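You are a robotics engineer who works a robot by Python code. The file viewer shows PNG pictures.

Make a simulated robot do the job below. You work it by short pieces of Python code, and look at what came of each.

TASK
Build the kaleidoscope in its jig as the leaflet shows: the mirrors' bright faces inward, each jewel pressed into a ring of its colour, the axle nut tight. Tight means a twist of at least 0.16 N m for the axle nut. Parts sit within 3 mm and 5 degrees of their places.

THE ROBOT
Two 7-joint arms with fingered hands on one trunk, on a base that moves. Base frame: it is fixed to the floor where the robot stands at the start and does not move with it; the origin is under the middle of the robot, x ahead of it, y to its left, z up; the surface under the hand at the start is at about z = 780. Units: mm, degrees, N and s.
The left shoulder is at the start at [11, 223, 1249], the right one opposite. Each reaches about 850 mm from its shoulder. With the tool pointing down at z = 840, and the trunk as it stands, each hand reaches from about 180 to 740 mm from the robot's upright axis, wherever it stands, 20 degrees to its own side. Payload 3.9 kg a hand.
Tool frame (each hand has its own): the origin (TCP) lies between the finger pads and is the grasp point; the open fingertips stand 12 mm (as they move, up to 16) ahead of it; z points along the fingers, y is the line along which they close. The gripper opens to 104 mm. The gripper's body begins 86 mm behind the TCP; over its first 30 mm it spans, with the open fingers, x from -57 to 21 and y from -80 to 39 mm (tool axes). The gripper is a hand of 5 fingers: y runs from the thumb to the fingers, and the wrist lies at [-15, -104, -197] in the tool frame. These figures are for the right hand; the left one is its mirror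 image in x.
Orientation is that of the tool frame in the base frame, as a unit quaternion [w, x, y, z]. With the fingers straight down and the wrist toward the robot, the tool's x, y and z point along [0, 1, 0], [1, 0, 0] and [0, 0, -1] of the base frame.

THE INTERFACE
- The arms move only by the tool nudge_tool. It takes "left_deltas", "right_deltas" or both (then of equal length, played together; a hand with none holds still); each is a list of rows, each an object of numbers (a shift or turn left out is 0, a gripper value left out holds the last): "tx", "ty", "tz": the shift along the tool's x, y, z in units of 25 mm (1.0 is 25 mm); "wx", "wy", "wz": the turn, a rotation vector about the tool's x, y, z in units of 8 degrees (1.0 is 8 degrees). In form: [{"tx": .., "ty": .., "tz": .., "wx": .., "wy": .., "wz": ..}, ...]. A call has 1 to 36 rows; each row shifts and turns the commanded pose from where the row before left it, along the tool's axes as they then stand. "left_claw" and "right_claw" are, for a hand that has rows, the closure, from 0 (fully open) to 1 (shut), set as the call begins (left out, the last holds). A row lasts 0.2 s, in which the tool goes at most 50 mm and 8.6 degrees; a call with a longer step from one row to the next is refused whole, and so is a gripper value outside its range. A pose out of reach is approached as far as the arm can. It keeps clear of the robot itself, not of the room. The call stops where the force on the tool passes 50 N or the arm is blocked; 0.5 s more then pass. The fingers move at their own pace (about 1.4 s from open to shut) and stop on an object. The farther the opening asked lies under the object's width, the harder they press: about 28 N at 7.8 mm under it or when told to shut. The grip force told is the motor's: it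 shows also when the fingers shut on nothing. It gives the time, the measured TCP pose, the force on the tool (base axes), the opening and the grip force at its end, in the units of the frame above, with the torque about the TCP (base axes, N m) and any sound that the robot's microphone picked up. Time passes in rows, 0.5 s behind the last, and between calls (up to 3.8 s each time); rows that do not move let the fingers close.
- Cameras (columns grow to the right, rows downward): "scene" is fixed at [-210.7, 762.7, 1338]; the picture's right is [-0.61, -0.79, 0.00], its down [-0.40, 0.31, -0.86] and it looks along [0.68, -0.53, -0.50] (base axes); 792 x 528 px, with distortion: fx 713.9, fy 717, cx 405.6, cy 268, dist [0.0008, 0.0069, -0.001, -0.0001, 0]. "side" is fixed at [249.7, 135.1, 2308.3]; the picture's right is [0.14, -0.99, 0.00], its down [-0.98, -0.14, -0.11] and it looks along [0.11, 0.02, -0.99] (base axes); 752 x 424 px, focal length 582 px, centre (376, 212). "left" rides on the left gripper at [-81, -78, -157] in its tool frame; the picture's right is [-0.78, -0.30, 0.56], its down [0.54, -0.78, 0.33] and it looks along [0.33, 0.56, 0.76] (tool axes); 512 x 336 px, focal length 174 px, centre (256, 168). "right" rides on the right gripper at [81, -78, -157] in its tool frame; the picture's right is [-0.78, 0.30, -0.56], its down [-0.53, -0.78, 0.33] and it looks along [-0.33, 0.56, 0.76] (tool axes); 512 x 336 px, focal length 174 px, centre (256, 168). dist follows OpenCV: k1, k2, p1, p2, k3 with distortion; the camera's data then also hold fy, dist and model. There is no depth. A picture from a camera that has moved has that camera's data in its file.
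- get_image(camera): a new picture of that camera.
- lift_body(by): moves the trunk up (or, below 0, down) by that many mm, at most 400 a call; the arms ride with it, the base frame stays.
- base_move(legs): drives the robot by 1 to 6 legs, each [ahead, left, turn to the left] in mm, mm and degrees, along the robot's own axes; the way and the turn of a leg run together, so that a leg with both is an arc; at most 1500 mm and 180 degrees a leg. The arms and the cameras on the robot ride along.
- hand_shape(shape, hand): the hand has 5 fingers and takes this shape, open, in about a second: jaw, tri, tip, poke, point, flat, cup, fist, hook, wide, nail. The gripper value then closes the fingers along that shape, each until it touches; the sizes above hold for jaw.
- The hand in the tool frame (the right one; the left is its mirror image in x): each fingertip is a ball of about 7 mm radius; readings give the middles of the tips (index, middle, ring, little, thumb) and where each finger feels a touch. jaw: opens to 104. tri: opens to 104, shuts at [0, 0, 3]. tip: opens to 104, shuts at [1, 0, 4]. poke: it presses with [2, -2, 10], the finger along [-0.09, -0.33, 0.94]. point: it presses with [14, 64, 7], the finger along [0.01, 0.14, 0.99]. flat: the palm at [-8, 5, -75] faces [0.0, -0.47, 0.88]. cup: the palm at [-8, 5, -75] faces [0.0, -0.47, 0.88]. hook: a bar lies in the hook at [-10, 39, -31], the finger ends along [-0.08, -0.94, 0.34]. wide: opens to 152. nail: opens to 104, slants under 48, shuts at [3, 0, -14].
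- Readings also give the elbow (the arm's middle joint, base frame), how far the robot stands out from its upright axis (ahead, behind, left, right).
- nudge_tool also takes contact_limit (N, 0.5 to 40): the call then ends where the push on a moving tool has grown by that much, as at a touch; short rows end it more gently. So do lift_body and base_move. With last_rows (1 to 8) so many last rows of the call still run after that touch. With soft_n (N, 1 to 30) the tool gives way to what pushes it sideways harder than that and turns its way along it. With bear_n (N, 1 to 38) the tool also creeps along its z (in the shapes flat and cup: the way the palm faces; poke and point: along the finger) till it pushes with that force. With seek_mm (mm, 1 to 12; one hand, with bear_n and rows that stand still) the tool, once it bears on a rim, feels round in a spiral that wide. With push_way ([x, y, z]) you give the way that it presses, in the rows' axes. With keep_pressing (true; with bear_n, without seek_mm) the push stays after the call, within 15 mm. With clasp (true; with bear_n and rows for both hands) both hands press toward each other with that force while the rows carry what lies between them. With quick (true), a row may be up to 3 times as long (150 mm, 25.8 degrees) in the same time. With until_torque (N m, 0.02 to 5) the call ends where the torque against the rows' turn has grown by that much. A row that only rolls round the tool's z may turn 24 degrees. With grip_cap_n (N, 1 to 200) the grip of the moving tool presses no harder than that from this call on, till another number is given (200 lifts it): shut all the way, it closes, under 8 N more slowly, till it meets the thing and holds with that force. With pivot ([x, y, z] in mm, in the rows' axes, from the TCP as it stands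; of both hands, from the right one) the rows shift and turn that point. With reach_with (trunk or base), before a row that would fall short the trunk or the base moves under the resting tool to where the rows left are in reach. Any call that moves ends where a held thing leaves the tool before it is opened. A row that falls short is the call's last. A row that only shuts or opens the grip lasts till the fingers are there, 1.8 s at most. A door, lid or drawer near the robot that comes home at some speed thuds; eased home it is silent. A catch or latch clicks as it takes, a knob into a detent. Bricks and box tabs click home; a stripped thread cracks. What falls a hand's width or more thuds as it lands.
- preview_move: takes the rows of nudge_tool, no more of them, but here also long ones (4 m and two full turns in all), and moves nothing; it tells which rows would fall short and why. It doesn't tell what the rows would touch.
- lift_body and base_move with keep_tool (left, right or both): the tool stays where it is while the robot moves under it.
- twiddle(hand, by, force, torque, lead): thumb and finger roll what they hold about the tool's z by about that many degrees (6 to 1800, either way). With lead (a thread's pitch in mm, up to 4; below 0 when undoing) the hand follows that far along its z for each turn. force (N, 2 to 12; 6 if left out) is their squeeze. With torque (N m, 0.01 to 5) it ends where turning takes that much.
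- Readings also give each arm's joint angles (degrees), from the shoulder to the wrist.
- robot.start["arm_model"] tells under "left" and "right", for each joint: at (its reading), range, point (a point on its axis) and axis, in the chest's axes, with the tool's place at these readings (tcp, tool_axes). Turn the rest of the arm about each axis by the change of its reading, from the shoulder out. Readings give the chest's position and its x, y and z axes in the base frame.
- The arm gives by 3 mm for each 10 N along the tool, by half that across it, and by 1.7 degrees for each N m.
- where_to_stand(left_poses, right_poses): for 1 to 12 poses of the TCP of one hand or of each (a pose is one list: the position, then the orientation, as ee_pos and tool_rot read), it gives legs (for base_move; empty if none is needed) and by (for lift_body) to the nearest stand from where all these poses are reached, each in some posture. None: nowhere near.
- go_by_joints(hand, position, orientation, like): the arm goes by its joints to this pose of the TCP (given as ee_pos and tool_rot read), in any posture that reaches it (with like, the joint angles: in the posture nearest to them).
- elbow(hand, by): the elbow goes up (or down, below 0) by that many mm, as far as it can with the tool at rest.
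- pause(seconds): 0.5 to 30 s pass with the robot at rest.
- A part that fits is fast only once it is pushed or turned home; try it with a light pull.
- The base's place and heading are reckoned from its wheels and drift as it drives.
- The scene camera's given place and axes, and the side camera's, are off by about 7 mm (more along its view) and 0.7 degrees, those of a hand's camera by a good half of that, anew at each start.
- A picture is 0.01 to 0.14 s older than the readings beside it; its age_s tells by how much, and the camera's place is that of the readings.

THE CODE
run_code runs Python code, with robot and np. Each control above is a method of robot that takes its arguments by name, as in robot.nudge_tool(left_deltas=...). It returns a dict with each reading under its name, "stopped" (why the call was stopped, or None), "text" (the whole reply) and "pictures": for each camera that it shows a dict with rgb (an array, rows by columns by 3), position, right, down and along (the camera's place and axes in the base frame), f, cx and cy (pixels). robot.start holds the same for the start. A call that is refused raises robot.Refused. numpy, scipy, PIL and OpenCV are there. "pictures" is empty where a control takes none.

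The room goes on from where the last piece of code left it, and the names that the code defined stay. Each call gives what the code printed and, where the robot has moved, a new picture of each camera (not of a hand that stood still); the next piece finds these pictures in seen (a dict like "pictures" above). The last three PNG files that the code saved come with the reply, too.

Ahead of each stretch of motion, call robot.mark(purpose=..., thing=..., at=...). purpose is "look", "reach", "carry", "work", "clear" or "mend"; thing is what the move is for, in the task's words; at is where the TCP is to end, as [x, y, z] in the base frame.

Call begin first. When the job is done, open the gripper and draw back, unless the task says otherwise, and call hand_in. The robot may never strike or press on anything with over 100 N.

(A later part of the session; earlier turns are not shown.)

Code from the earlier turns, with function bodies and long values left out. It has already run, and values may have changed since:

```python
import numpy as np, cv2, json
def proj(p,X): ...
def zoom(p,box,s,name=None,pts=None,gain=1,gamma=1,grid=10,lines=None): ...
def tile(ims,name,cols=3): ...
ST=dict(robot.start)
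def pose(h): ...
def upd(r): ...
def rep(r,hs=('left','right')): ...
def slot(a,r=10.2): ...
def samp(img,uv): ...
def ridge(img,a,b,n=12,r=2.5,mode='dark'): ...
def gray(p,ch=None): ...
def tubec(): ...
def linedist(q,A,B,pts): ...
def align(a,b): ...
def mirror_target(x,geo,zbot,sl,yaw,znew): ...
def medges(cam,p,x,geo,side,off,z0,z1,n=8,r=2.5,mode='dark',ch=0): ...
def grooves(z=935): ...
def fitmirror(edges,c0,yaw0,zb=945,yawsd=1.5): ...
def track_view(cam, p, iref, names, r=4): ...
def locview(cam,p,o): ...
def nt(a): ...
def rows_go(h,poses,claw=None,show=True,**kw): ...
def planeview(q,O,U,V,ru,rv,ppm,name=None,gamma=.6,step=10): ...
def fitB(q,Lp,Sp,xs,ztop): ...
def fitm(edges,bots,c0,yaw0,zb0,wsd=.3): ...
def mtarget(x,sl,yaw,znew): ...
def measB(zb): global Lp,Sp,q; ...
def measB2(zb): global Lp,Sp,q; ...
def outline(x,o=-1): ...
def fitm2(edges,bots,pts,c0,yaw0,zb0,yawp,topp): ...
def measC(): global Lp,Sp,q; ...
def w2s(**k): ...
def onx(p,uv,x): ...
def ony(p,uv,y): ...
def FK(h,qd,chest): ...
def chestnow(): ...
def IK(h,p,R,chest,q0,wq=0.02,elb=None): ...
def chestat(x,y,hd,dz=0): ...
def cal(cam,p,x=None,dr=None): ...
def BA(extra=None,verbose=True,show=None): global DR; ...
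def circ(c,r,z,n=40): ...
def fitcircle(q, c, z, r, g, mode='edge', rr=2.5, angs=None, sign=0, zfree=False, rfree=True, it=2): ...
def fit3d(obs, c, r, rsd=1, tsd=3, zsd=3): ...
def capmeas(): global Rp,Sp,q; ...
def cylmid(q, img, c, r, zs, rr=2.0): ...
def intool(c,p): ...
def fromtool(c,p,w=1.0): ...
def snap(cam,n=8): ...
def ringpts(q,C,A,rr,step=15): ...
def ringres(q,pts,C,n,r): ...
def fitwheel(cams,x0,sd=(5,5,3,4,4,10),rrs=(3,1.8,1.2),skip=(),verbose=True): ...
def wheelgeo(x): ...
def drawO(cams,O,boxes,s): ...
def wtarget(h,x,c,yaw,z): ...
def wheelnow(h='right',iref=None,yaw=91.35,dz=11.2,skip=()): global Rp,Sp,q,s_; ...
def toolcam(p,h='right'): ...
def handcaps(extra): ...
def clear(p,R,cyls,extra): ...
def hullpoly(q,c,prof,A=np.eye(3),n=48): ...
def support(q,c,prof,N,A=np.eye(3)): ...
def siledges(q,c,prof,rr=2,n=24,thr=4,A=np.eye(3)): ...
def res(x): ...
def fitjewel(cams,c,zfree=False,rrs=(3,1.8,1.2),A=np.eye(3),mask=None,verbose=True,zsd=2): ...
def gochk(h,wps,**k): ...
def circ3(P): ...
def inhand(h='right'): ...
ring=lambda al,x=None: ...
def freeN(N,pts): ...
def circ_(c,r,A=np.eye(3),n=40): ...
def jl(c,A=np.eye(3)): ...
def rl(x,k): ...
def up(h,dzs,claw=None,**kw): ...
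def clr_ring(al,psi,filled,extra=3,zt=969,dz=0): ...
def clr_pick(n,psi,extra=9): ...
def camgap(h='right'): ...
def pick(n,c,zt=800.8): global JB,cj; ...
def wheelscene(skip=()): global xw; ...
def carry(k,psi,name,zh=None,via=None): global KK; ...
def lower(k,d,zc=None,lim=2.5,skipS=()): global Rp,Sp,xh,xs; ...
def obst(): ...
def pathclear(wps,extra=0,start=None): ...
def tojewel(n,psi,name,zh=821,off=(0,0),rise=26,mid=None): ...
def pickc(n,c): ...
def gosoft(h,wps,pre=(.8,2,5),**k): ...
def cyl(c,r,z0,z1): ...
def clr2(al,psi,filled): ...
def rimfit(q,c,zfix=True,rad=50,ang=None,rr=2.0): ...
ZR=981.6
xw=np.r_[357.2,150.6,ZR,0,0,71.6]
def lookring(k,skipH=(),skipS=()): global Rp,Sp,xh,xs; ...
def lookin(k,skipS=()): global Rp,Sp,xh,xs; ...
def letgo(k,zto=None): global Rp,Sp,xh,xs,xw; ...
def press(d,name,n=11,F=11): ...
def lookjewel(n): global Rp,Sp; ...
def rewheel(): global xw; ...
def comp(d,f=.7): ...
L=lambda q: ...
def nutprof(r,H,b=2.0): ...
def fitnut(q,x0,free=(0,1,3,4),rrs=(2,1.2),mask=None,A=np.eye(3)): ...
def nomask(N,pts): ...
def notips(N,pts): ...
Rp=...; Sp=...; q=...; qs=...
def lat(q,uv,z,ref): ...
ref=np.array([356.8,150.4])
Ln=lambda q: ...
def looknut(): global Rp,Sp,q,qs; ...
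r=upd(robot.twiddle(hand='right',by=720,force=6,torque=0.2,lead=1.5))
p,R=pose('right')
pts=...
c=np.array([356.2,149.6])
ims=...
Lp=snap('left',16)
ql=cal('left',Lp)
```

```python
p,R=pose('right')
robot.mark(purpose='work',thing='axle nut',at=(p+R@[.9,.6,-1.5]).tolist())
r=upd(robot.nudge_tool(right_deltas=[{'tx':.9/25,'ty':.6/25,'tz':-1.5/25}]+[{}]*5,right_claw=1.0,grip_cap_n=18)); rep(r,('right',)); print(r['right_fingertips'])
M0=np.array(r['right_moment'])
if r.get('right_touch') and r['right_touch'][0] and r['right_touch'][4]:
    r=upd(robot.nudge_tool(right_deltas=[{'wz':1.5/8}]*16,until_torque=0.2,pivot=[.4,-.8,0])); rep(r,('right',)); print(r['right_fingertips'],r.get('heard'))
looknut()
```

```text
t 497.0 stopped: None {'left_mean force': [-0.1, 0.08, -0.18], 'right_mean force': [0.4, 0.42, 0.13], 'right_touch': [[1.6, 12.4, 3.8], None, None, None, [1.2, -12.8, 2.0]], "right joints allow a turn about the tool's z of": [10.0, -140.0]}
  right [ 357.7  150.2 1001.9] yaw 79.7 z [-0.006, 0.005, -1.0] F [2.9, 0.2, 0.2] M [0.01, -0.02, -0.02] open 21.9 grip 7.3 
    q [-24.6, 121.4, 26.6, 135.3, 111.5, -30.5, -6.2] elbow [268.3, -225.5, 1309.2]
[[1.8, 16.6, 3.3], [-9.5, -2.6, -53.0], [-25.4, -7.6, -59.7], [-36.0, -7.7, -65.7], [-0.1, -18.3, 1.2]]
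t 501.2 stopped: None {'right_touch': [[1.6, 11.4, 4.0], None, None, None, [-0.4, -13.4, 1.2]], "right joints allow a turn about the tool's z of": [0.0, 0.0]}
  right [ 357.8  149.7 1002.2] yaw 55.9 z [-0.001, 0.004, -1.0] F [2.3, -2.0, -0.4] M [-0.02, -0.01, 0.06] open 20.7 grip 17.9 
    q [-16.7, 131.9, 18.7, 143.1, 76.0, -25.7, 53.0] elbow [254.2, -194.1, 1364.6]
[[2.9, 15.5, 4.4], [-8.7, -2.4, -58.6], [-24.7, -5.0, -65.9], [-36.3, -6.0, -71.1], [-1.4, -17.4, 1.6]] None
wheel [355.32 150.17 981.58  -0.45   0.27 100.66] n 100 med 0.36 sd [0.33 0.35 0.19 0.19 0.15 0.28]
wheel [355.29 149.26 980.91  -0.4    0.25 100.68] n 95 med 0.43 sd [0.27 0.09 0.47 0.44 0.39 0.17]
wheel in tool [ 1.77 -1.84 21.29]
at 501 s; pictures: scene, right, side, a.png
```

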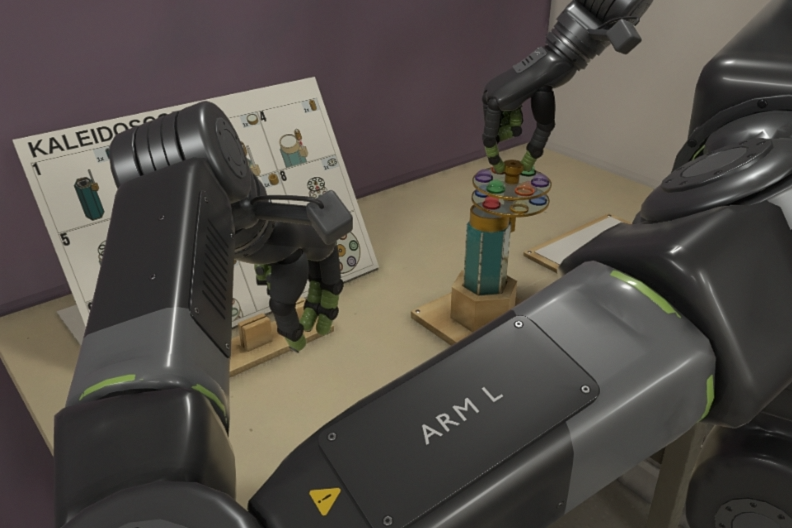

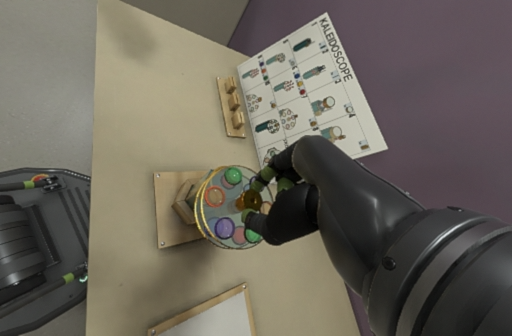

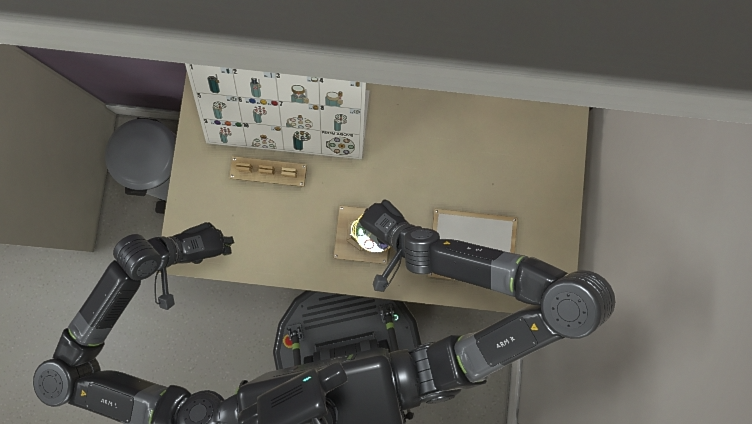

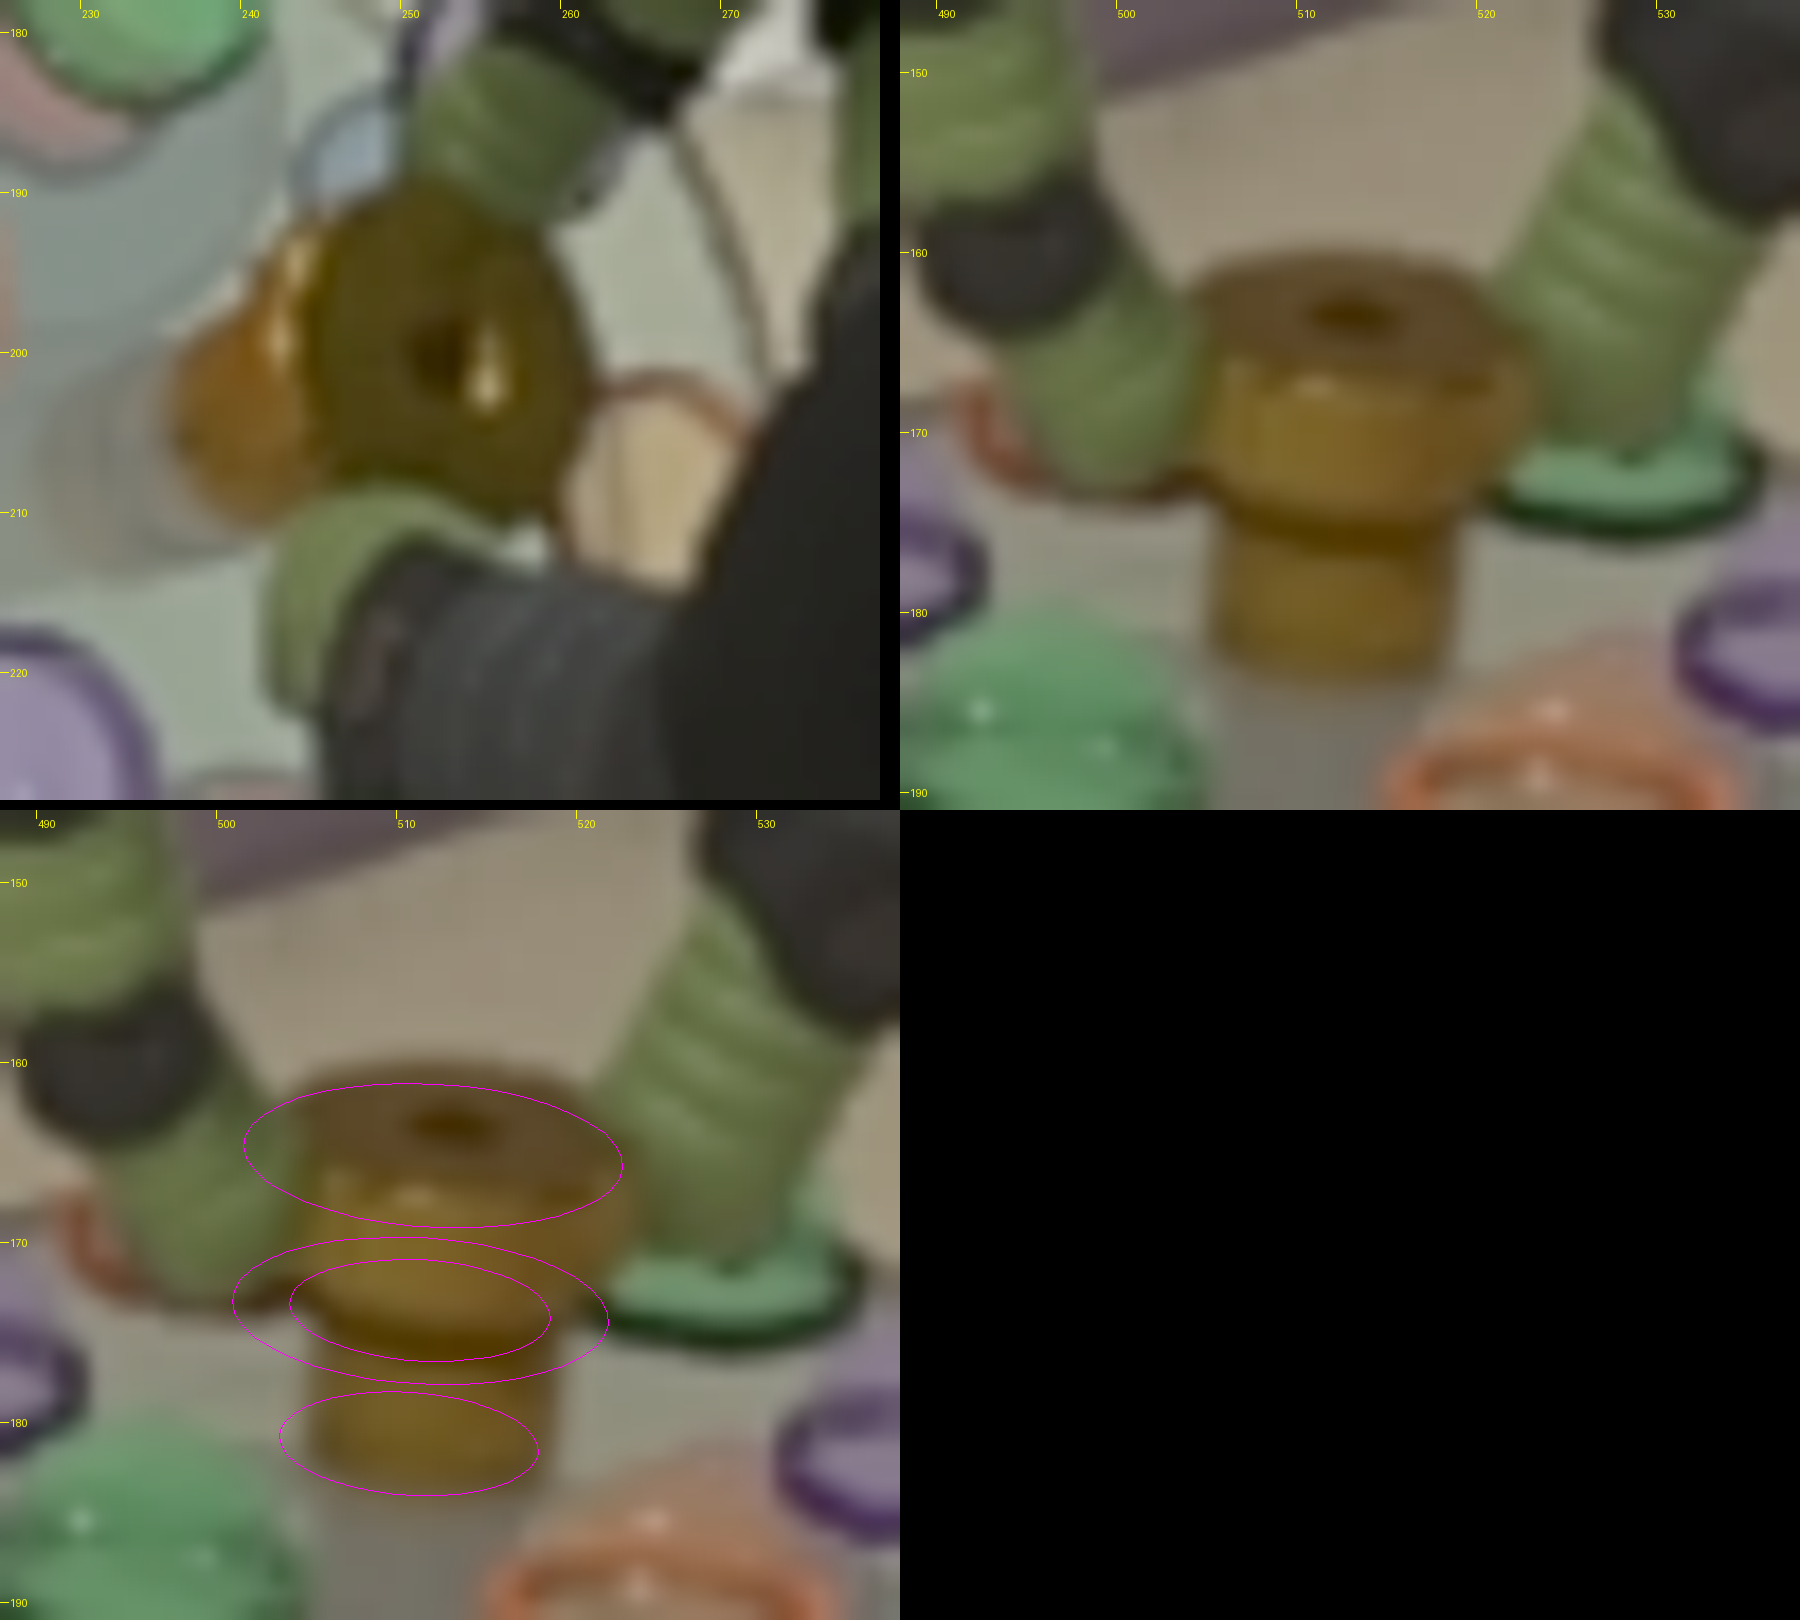

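```python
p,R=pose('right')
robot.mark(purpose='work',thing='axle nut',at=p.tolist())
rows=[{},{}]+[{'wz':-a/8} for a in (3,7,10,12,12,11,8,4)]
print(robot.preview_move(right_deltas=[{'wz':-67/8}])['text'][:80])
r=upd(robot.nudge_tool(right_deltas=rows,right_claw=1-31/104,pivot=[.4,-.8,0])); rep(r,('right',)); print(r['right_fingertips'],r.get('heard'),camgap())
looknut()
p,R=pose('right')
x,pts=fitnut(q,np.r_[356.2,149.8,991.7,12.7,11.8],free=(0,1),mask=lambda N,P:(P[:,0]>243)&notips(N,P)); print('nut in tool',R.T@(x[:3]-p))
```

```text
every row is in reach
right fingertips at the last pose, as now bent (base frame
t 504.3 stopped: None {"right joints allow a turn about the tool's z of": [50.0, -100.0]}
  right [ 356.9  150.4 1003. ] yaw 122.9 z [-0.002, 0.008, -1.0] F [0.3, 0.2, 0.5] M [-0.03, -0.03, 0.02] open 33.4 grip 0.0 
    q [-46.9, 121.7, 49.0, 119.5, 139.8, -55.6, -65.8] elbow [314.5, -204.2, 1268.6]
[[1.4, 22.1, 4.2], [-9.1, -4.1, -47.9], [-24.6, -7.7, -55.1], [-36.6, -9.2, -61.8], [0.7, -24.1, 2.3]] None 93.29460713038294
wheel [355.12 150.15 981.56  -0.15   0.02 100.4 ] n 126 med 0.38 sd [0.34 0.36 0.2  0.15 0.14 0.25]
wheel [355.91 149.47 981.15   0.03  -0.57 100.87] n 91 med 0.37 sd [0.1  0.27 0.46 0.32 0.42 0.16]
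wheel in tool [ 1.39 -0.41 21.84]
nut [356.26 150.76 991.7   12.7   11.8 ] n 16 med 0.39
nut in tool [ 0.36  0.56 11.3 ]
at 504 s; pictures: scene, right, side, a.png
```

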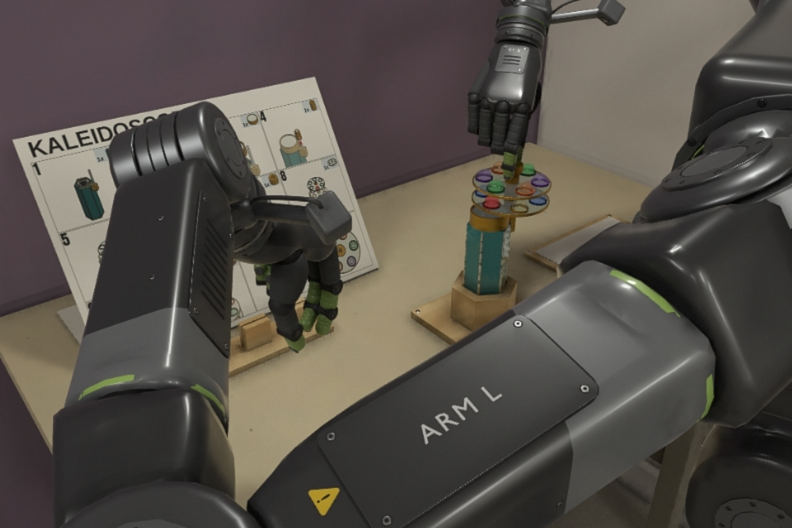

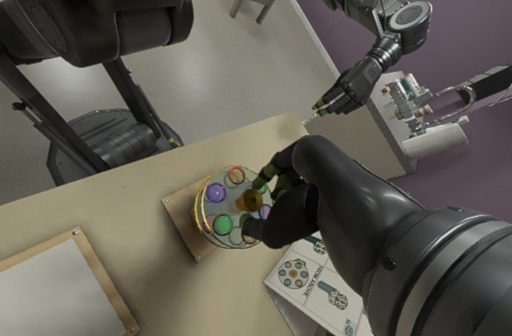

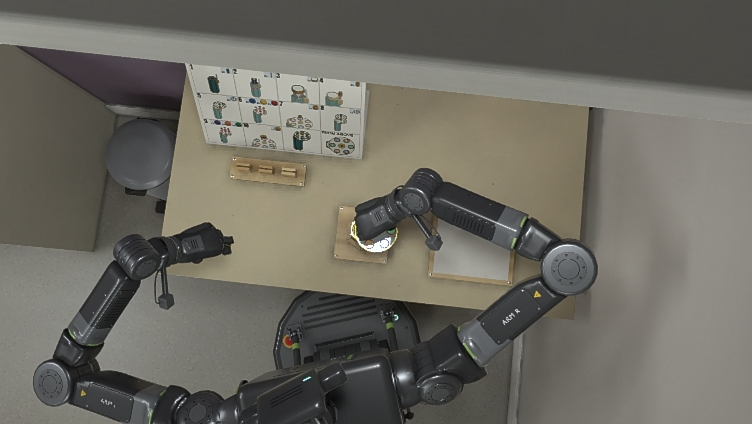

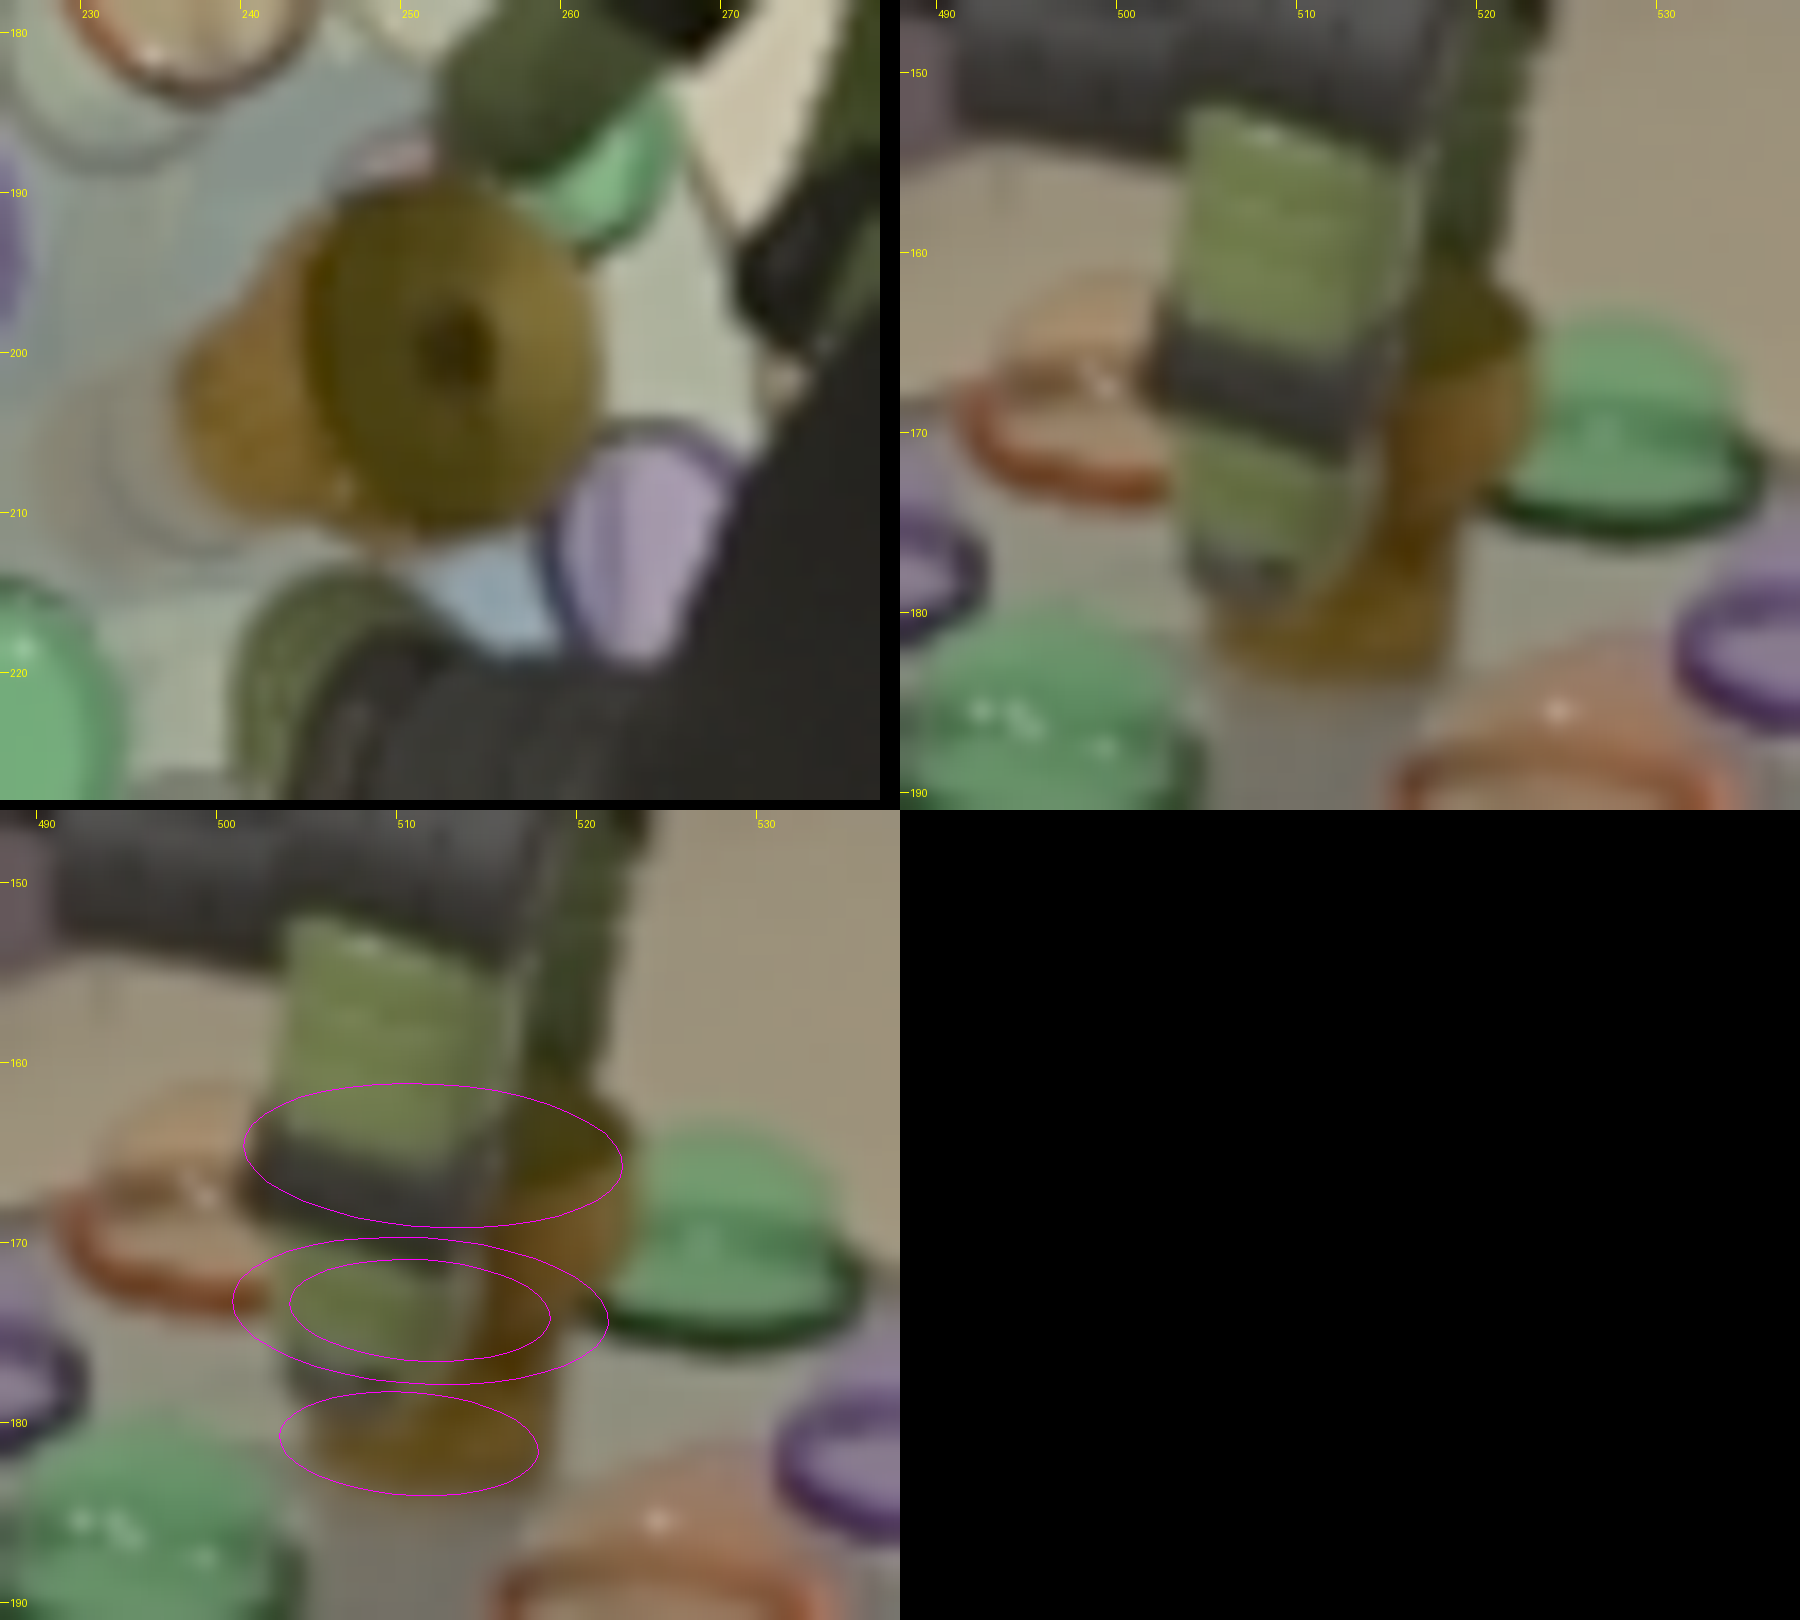

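```python
p,R=pose('right')
robot.mark(purpose='work',thing='axle nut',at=(p+R@[0,1,1.6]).tolist())
r=upd(robot.nudge_tool(right_deltas=[{'ty':1.0/25,'tz':1.6/25}]+[{}]*7,right_claw=1.0,grip_cap_n=26)); rep(r,('right',)); print(r['right_fingertips'])
if r.get('right_touch') and r['right_touch'][0] and r['right_touch'][4]:
    r=upd(robot.nudge_tool(right_deltas=[{'wz':3/8}]*21,until_torque=0.22,pivot=[.5,-.7,0])); rep(r,('right',)); print(r['right_fingertips'],r.get('heard'))
looknut()
```

```text
t 506.2 stopped: None {'left_mean force': [-0.02, -0.01, -0.06], 'right_mean force': [0.21, 0.32, 0.03], 'right_touch': [[1.0, 11.6, 3.5], None, None, None, [0.3, -13.6, 3.3]], "right joints allow a turn about the tool's z of": [50.0, -100.0]}
  right [ 356.3  151.3 1002. ] yaw 122.8 z [0.0, 0.006, -1.0] F [-0.3, 0.9, -0.6] M [0.01, -0.04, -0.02] open 16.5 grip 25.5 
    q [-47.1, 121.8, 48.9, 119.6, 139.6, -55.2, -65.6] elbow [314.0, -204.2, 1266.6]
[[0.8, 15.0, 4.0], [-8.1, -4.6, -56.7], [-24.6, -7.0, -64.1], [-36.8, -7.4, -68.7], [-0.4, -17.5, 3.5]]
t 508.7 stopped: stopped in row 8 (right hand): the torque grew by the amount asked; the commanded pose is now the measured one {'right_touch': [[0.9, 11.6, 3.9], None, None, None, [-1.6, -13.4, 2.2]], "right joints allow a turn about the tool's z of": [30.0, -120.0], 'stopped in row 8 (right hand)': 'the torque grew by the amount asked; the commanded pose is now the measured one'}
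  right [ 355.8  151.2 1002. ] yaw 102.9 z [-0.007, 0.007, -1.0] F [1.6, 0.6, 0.4] M [0.01, -0.04, 0.21] open 15.4 grip 25.9 
    q [-38.6, 118.4, 40.9, 126.9, 130.3, -43.5, -42.8] elbow [292.1, -222.1, 1273.6]
[[0.8, 15.0, 4.0], [-8.3, -1.5, -59.2], [-24.7, -4.3, -66.3], [-37.6, -5.2, -70.8], [-4.2, -18.1, 3.9]] None
wheel [355.24 150.18 981.56  -0.21   0.09 100.38] n 127 med 0.37 sd [0.34 0.36 0.2  0.15 0.14 0.24]
wheel [355.97 149.43 981.58  -0.56  -0.51 100.58] n 93 med 0.35 sd [0.13 0.18 0.35 0.48 0.39 0.18]
wheel in tool [ 0.12 -1.94 20.41]
at 509 s; pictures: scene, right, side, a.png
```

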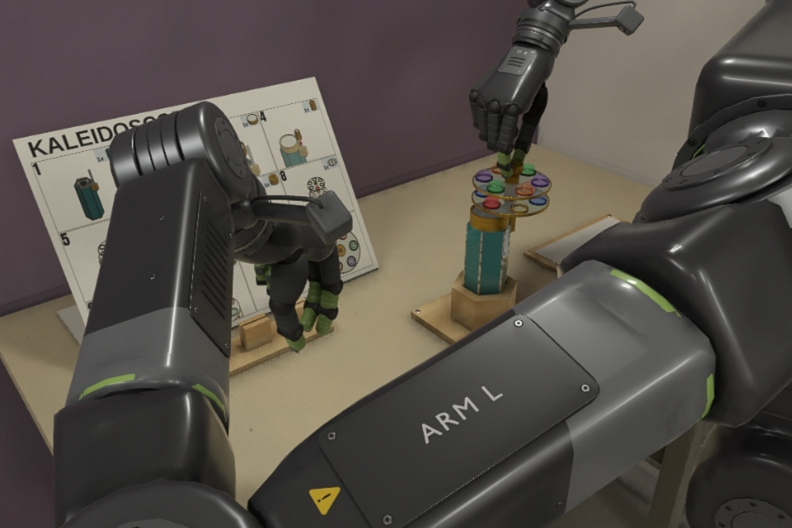

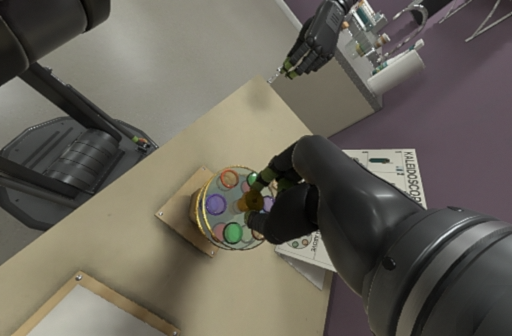

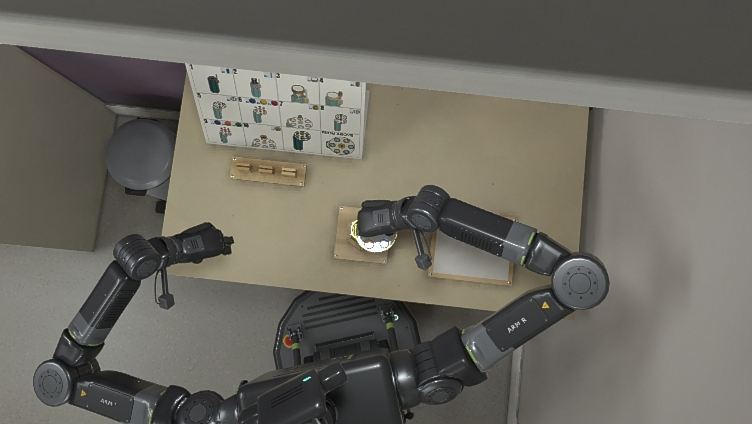

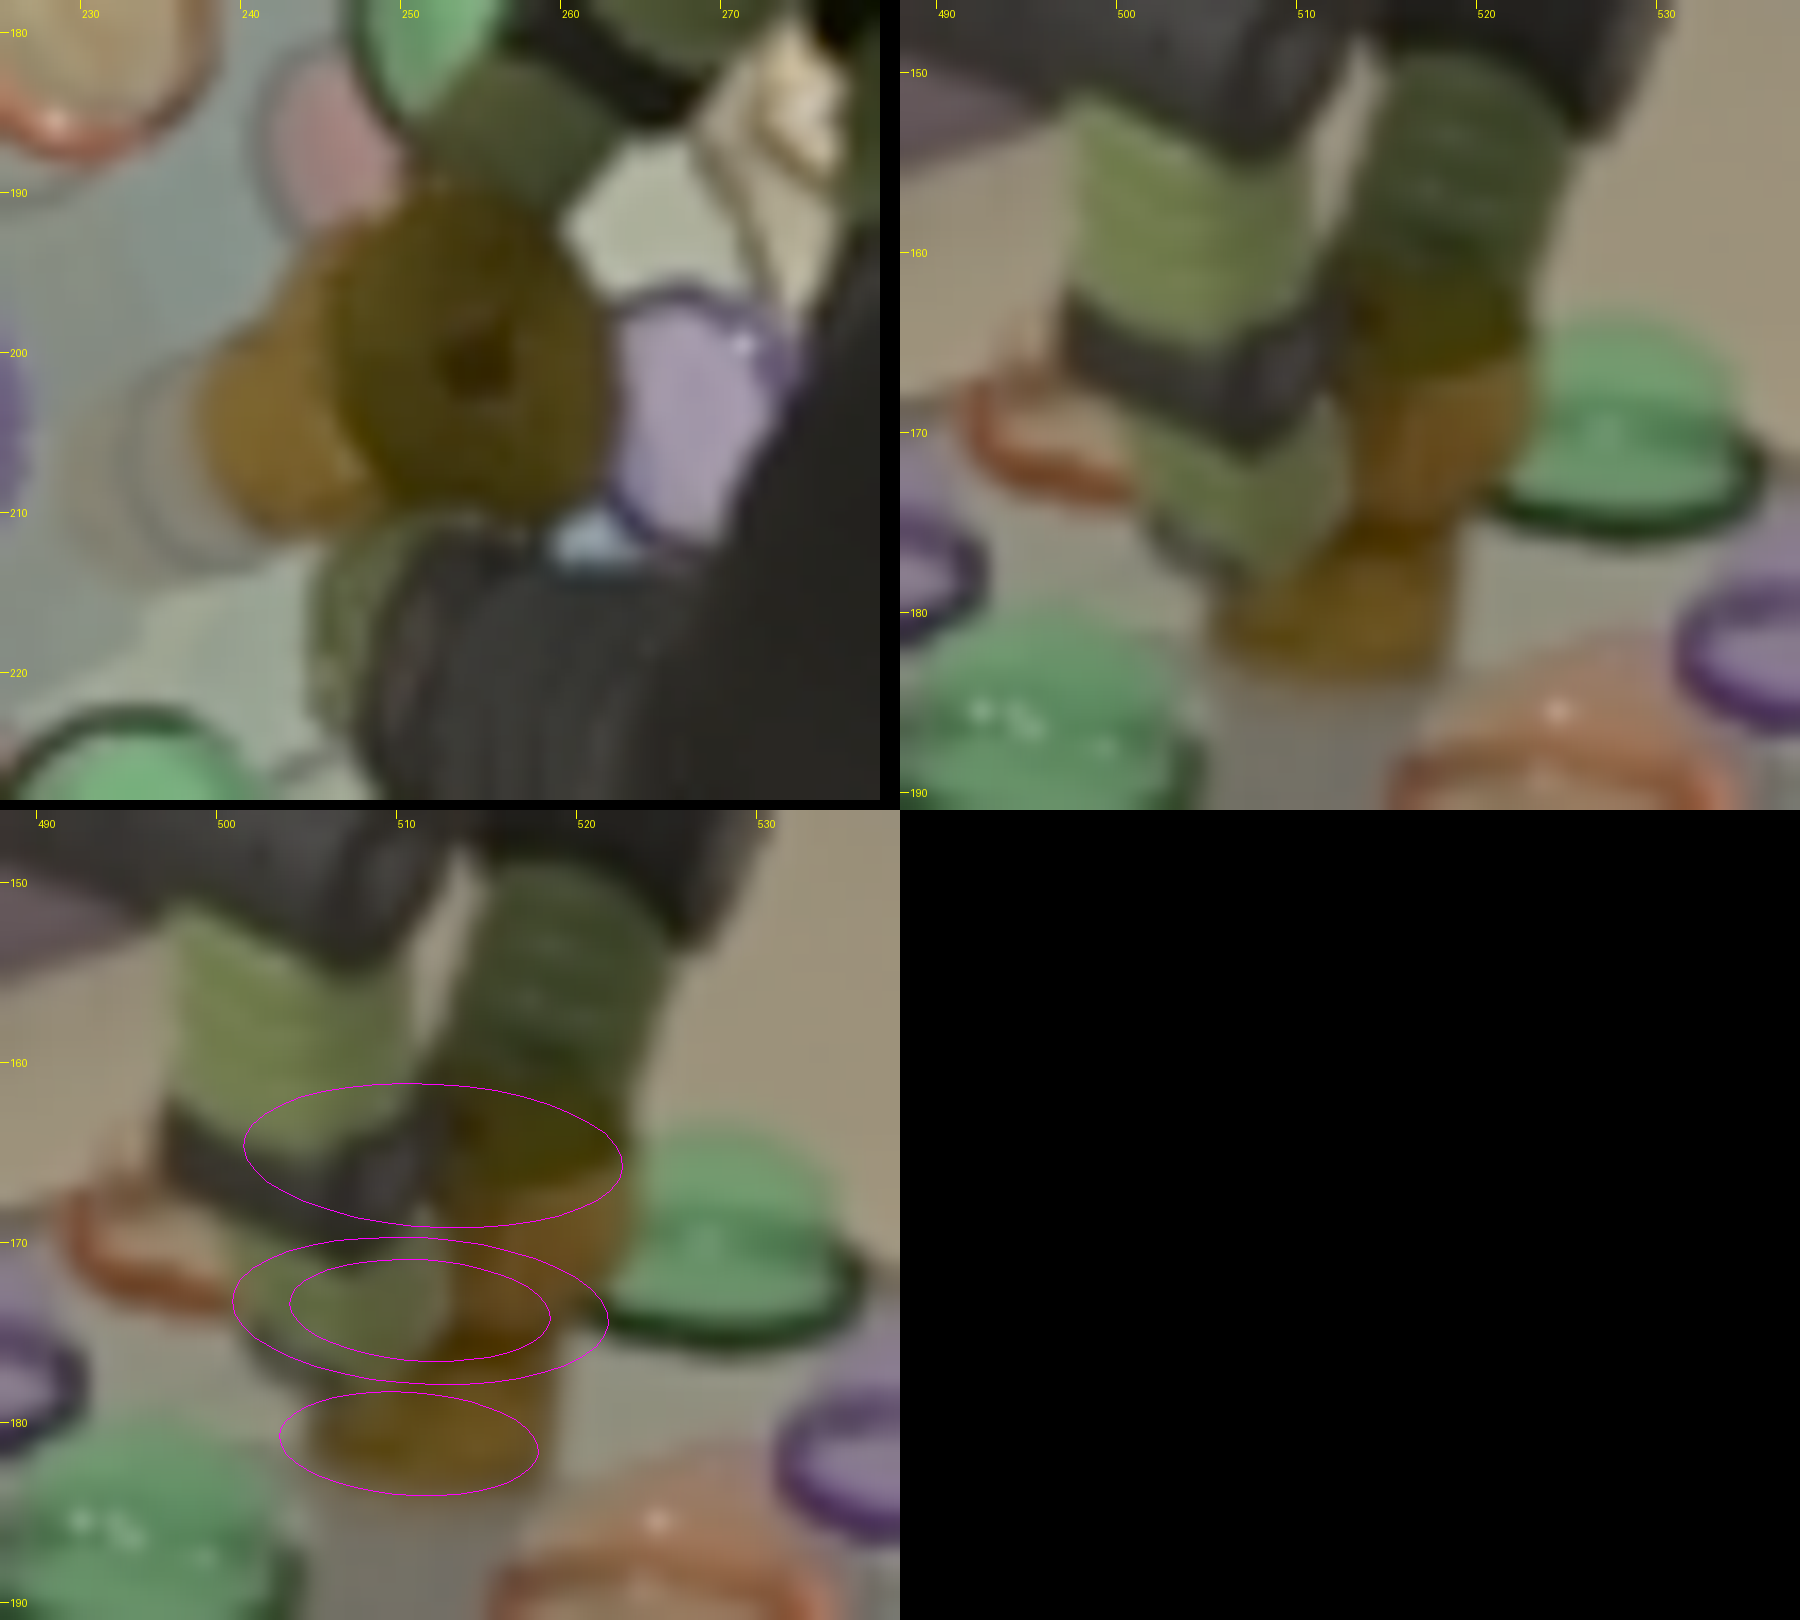

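```python
r=upd(robot.pause(seconds=1.0)); rep(r,('right',)); print(r['right_fingertips'],r.get('heard'))
print([robot.get_image(camera='right').get('right_moment') for i in range(4)])
```

```text
t 509.7 stopped: None {'left_mean force': [-0.21, 0.01, 0.1], 'right_mean force': [8.5, 0.7, 0.04], 'right_touch': [[0.8, 10.9, 3.7], None, None, None, [1.9, -12.9, 2.7]]}
  right [ 361.2  152.5 1001.5] yaw 102.5 z [0.003, 0.008, -1.0] F [9.2, 1.3, -0.3] M [0.04, -0.01, 0.16] open 15.8 grip 25.5 
    q [-38.5, 118.4, 40.9, 126.7, 130.0, -43.4, -42.9] elbow [292.1, -222.1, 1273.6]
[[-0.6, 14.2, 3.9], [-8.3, -1.5, -59.2], [-24.7, -4.3, -66.3], [-37.6, -5.2, -70.8], [1.0, -17.3, 3.3]] None
[None, None, None, None]
at 510 s; pictures: scene, right, side
```

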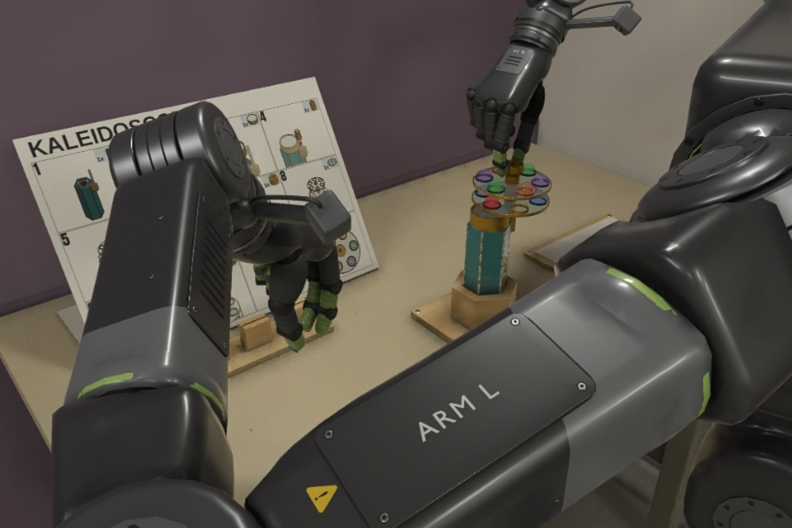

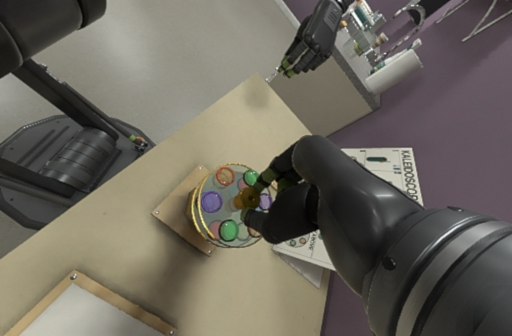

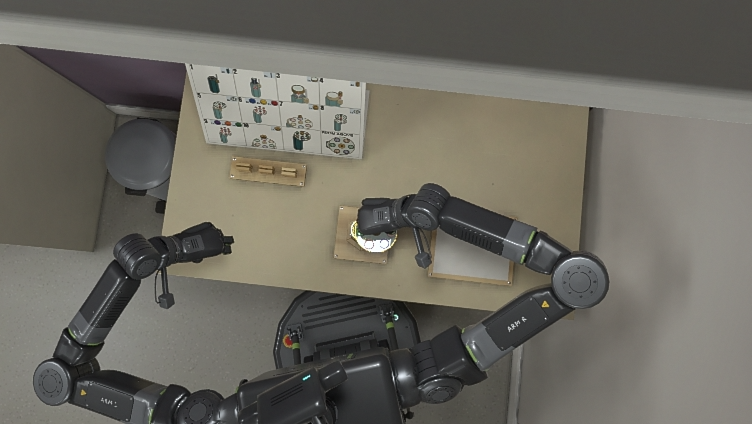

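```python
print(ST['robot x, y, heading'],ST['chest position'],ST['chest axes'])
p,R=pose('right')
robot.mark(purpose='clear',thing='axle nut',at=(p+[0,0,4]).tolist())
r=upd(robot.nudge_tool(right_deltas=[{},{},{'tz':-1.5/25},{'tz':-2.5/25}],right_claw=1-36/104)); rep(r,('right',)); print(r['right_fingertips'],r.get('heard'))
print(ST['robot x, y, heading'],ST['chest position'],ST['chest axes'])
looknut()
```

```text
[-15.2, 202.7, 20.0] [-29.1, 194.5, 1160.4] [[0.9384, 0.3418, -0.0518], [-0.3422, 0.9396, 0.0004], [0.0488, 0.0174, 0.9987]]
t 512.3 stopped: None {"right joints allow a turn about the tool's z of": [30.0, -120.0]}
  right [ 355.1  151.3 1006.6] yaw 102.5 z [-0.004, 0.004, -1.0] F [-0.6, 0.3, -0.3] M [0.07, -0.04, 0.0] open 39.0 grip 0.0 
    q [-37.9, 118.5, 41.1, 126.9, 130.5, -44.1, -42.2] elbow [291.8, -224.0, 1279.3]
[[0.3, 24.9, 4.7], [-8.1, -3.9, -46.9], [-25.0, -7.1, -54.3], [-35.8, -9.1, -61.9], [0.5, -26.3, 3.3]] None
[-15.2, 202.7, 20.0] [-31.3, 194.5, 1161.3] [[0.9385, 0.3418, -0.05], [-0.3422, 0.9396, -0.0002], [0.0469, 0.0173, 0.9987]]
wheel [355.77 150.16 981.57  -0.32  -0.02 101.02] n 114 med 0.42 sd [0.34 0.36 0.2  0.18 0.16 0.27]
wheel [355.96 149.4  981.5   -0.86  -0.51 100.91] n 90 med 0.36 sd [0.14 0.19 0.39 0.55 0.42 0.18]
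wheel in tool [-0.52 -2.15 25.09]
at 512 s; pictures: scene, right, side, a.png
```

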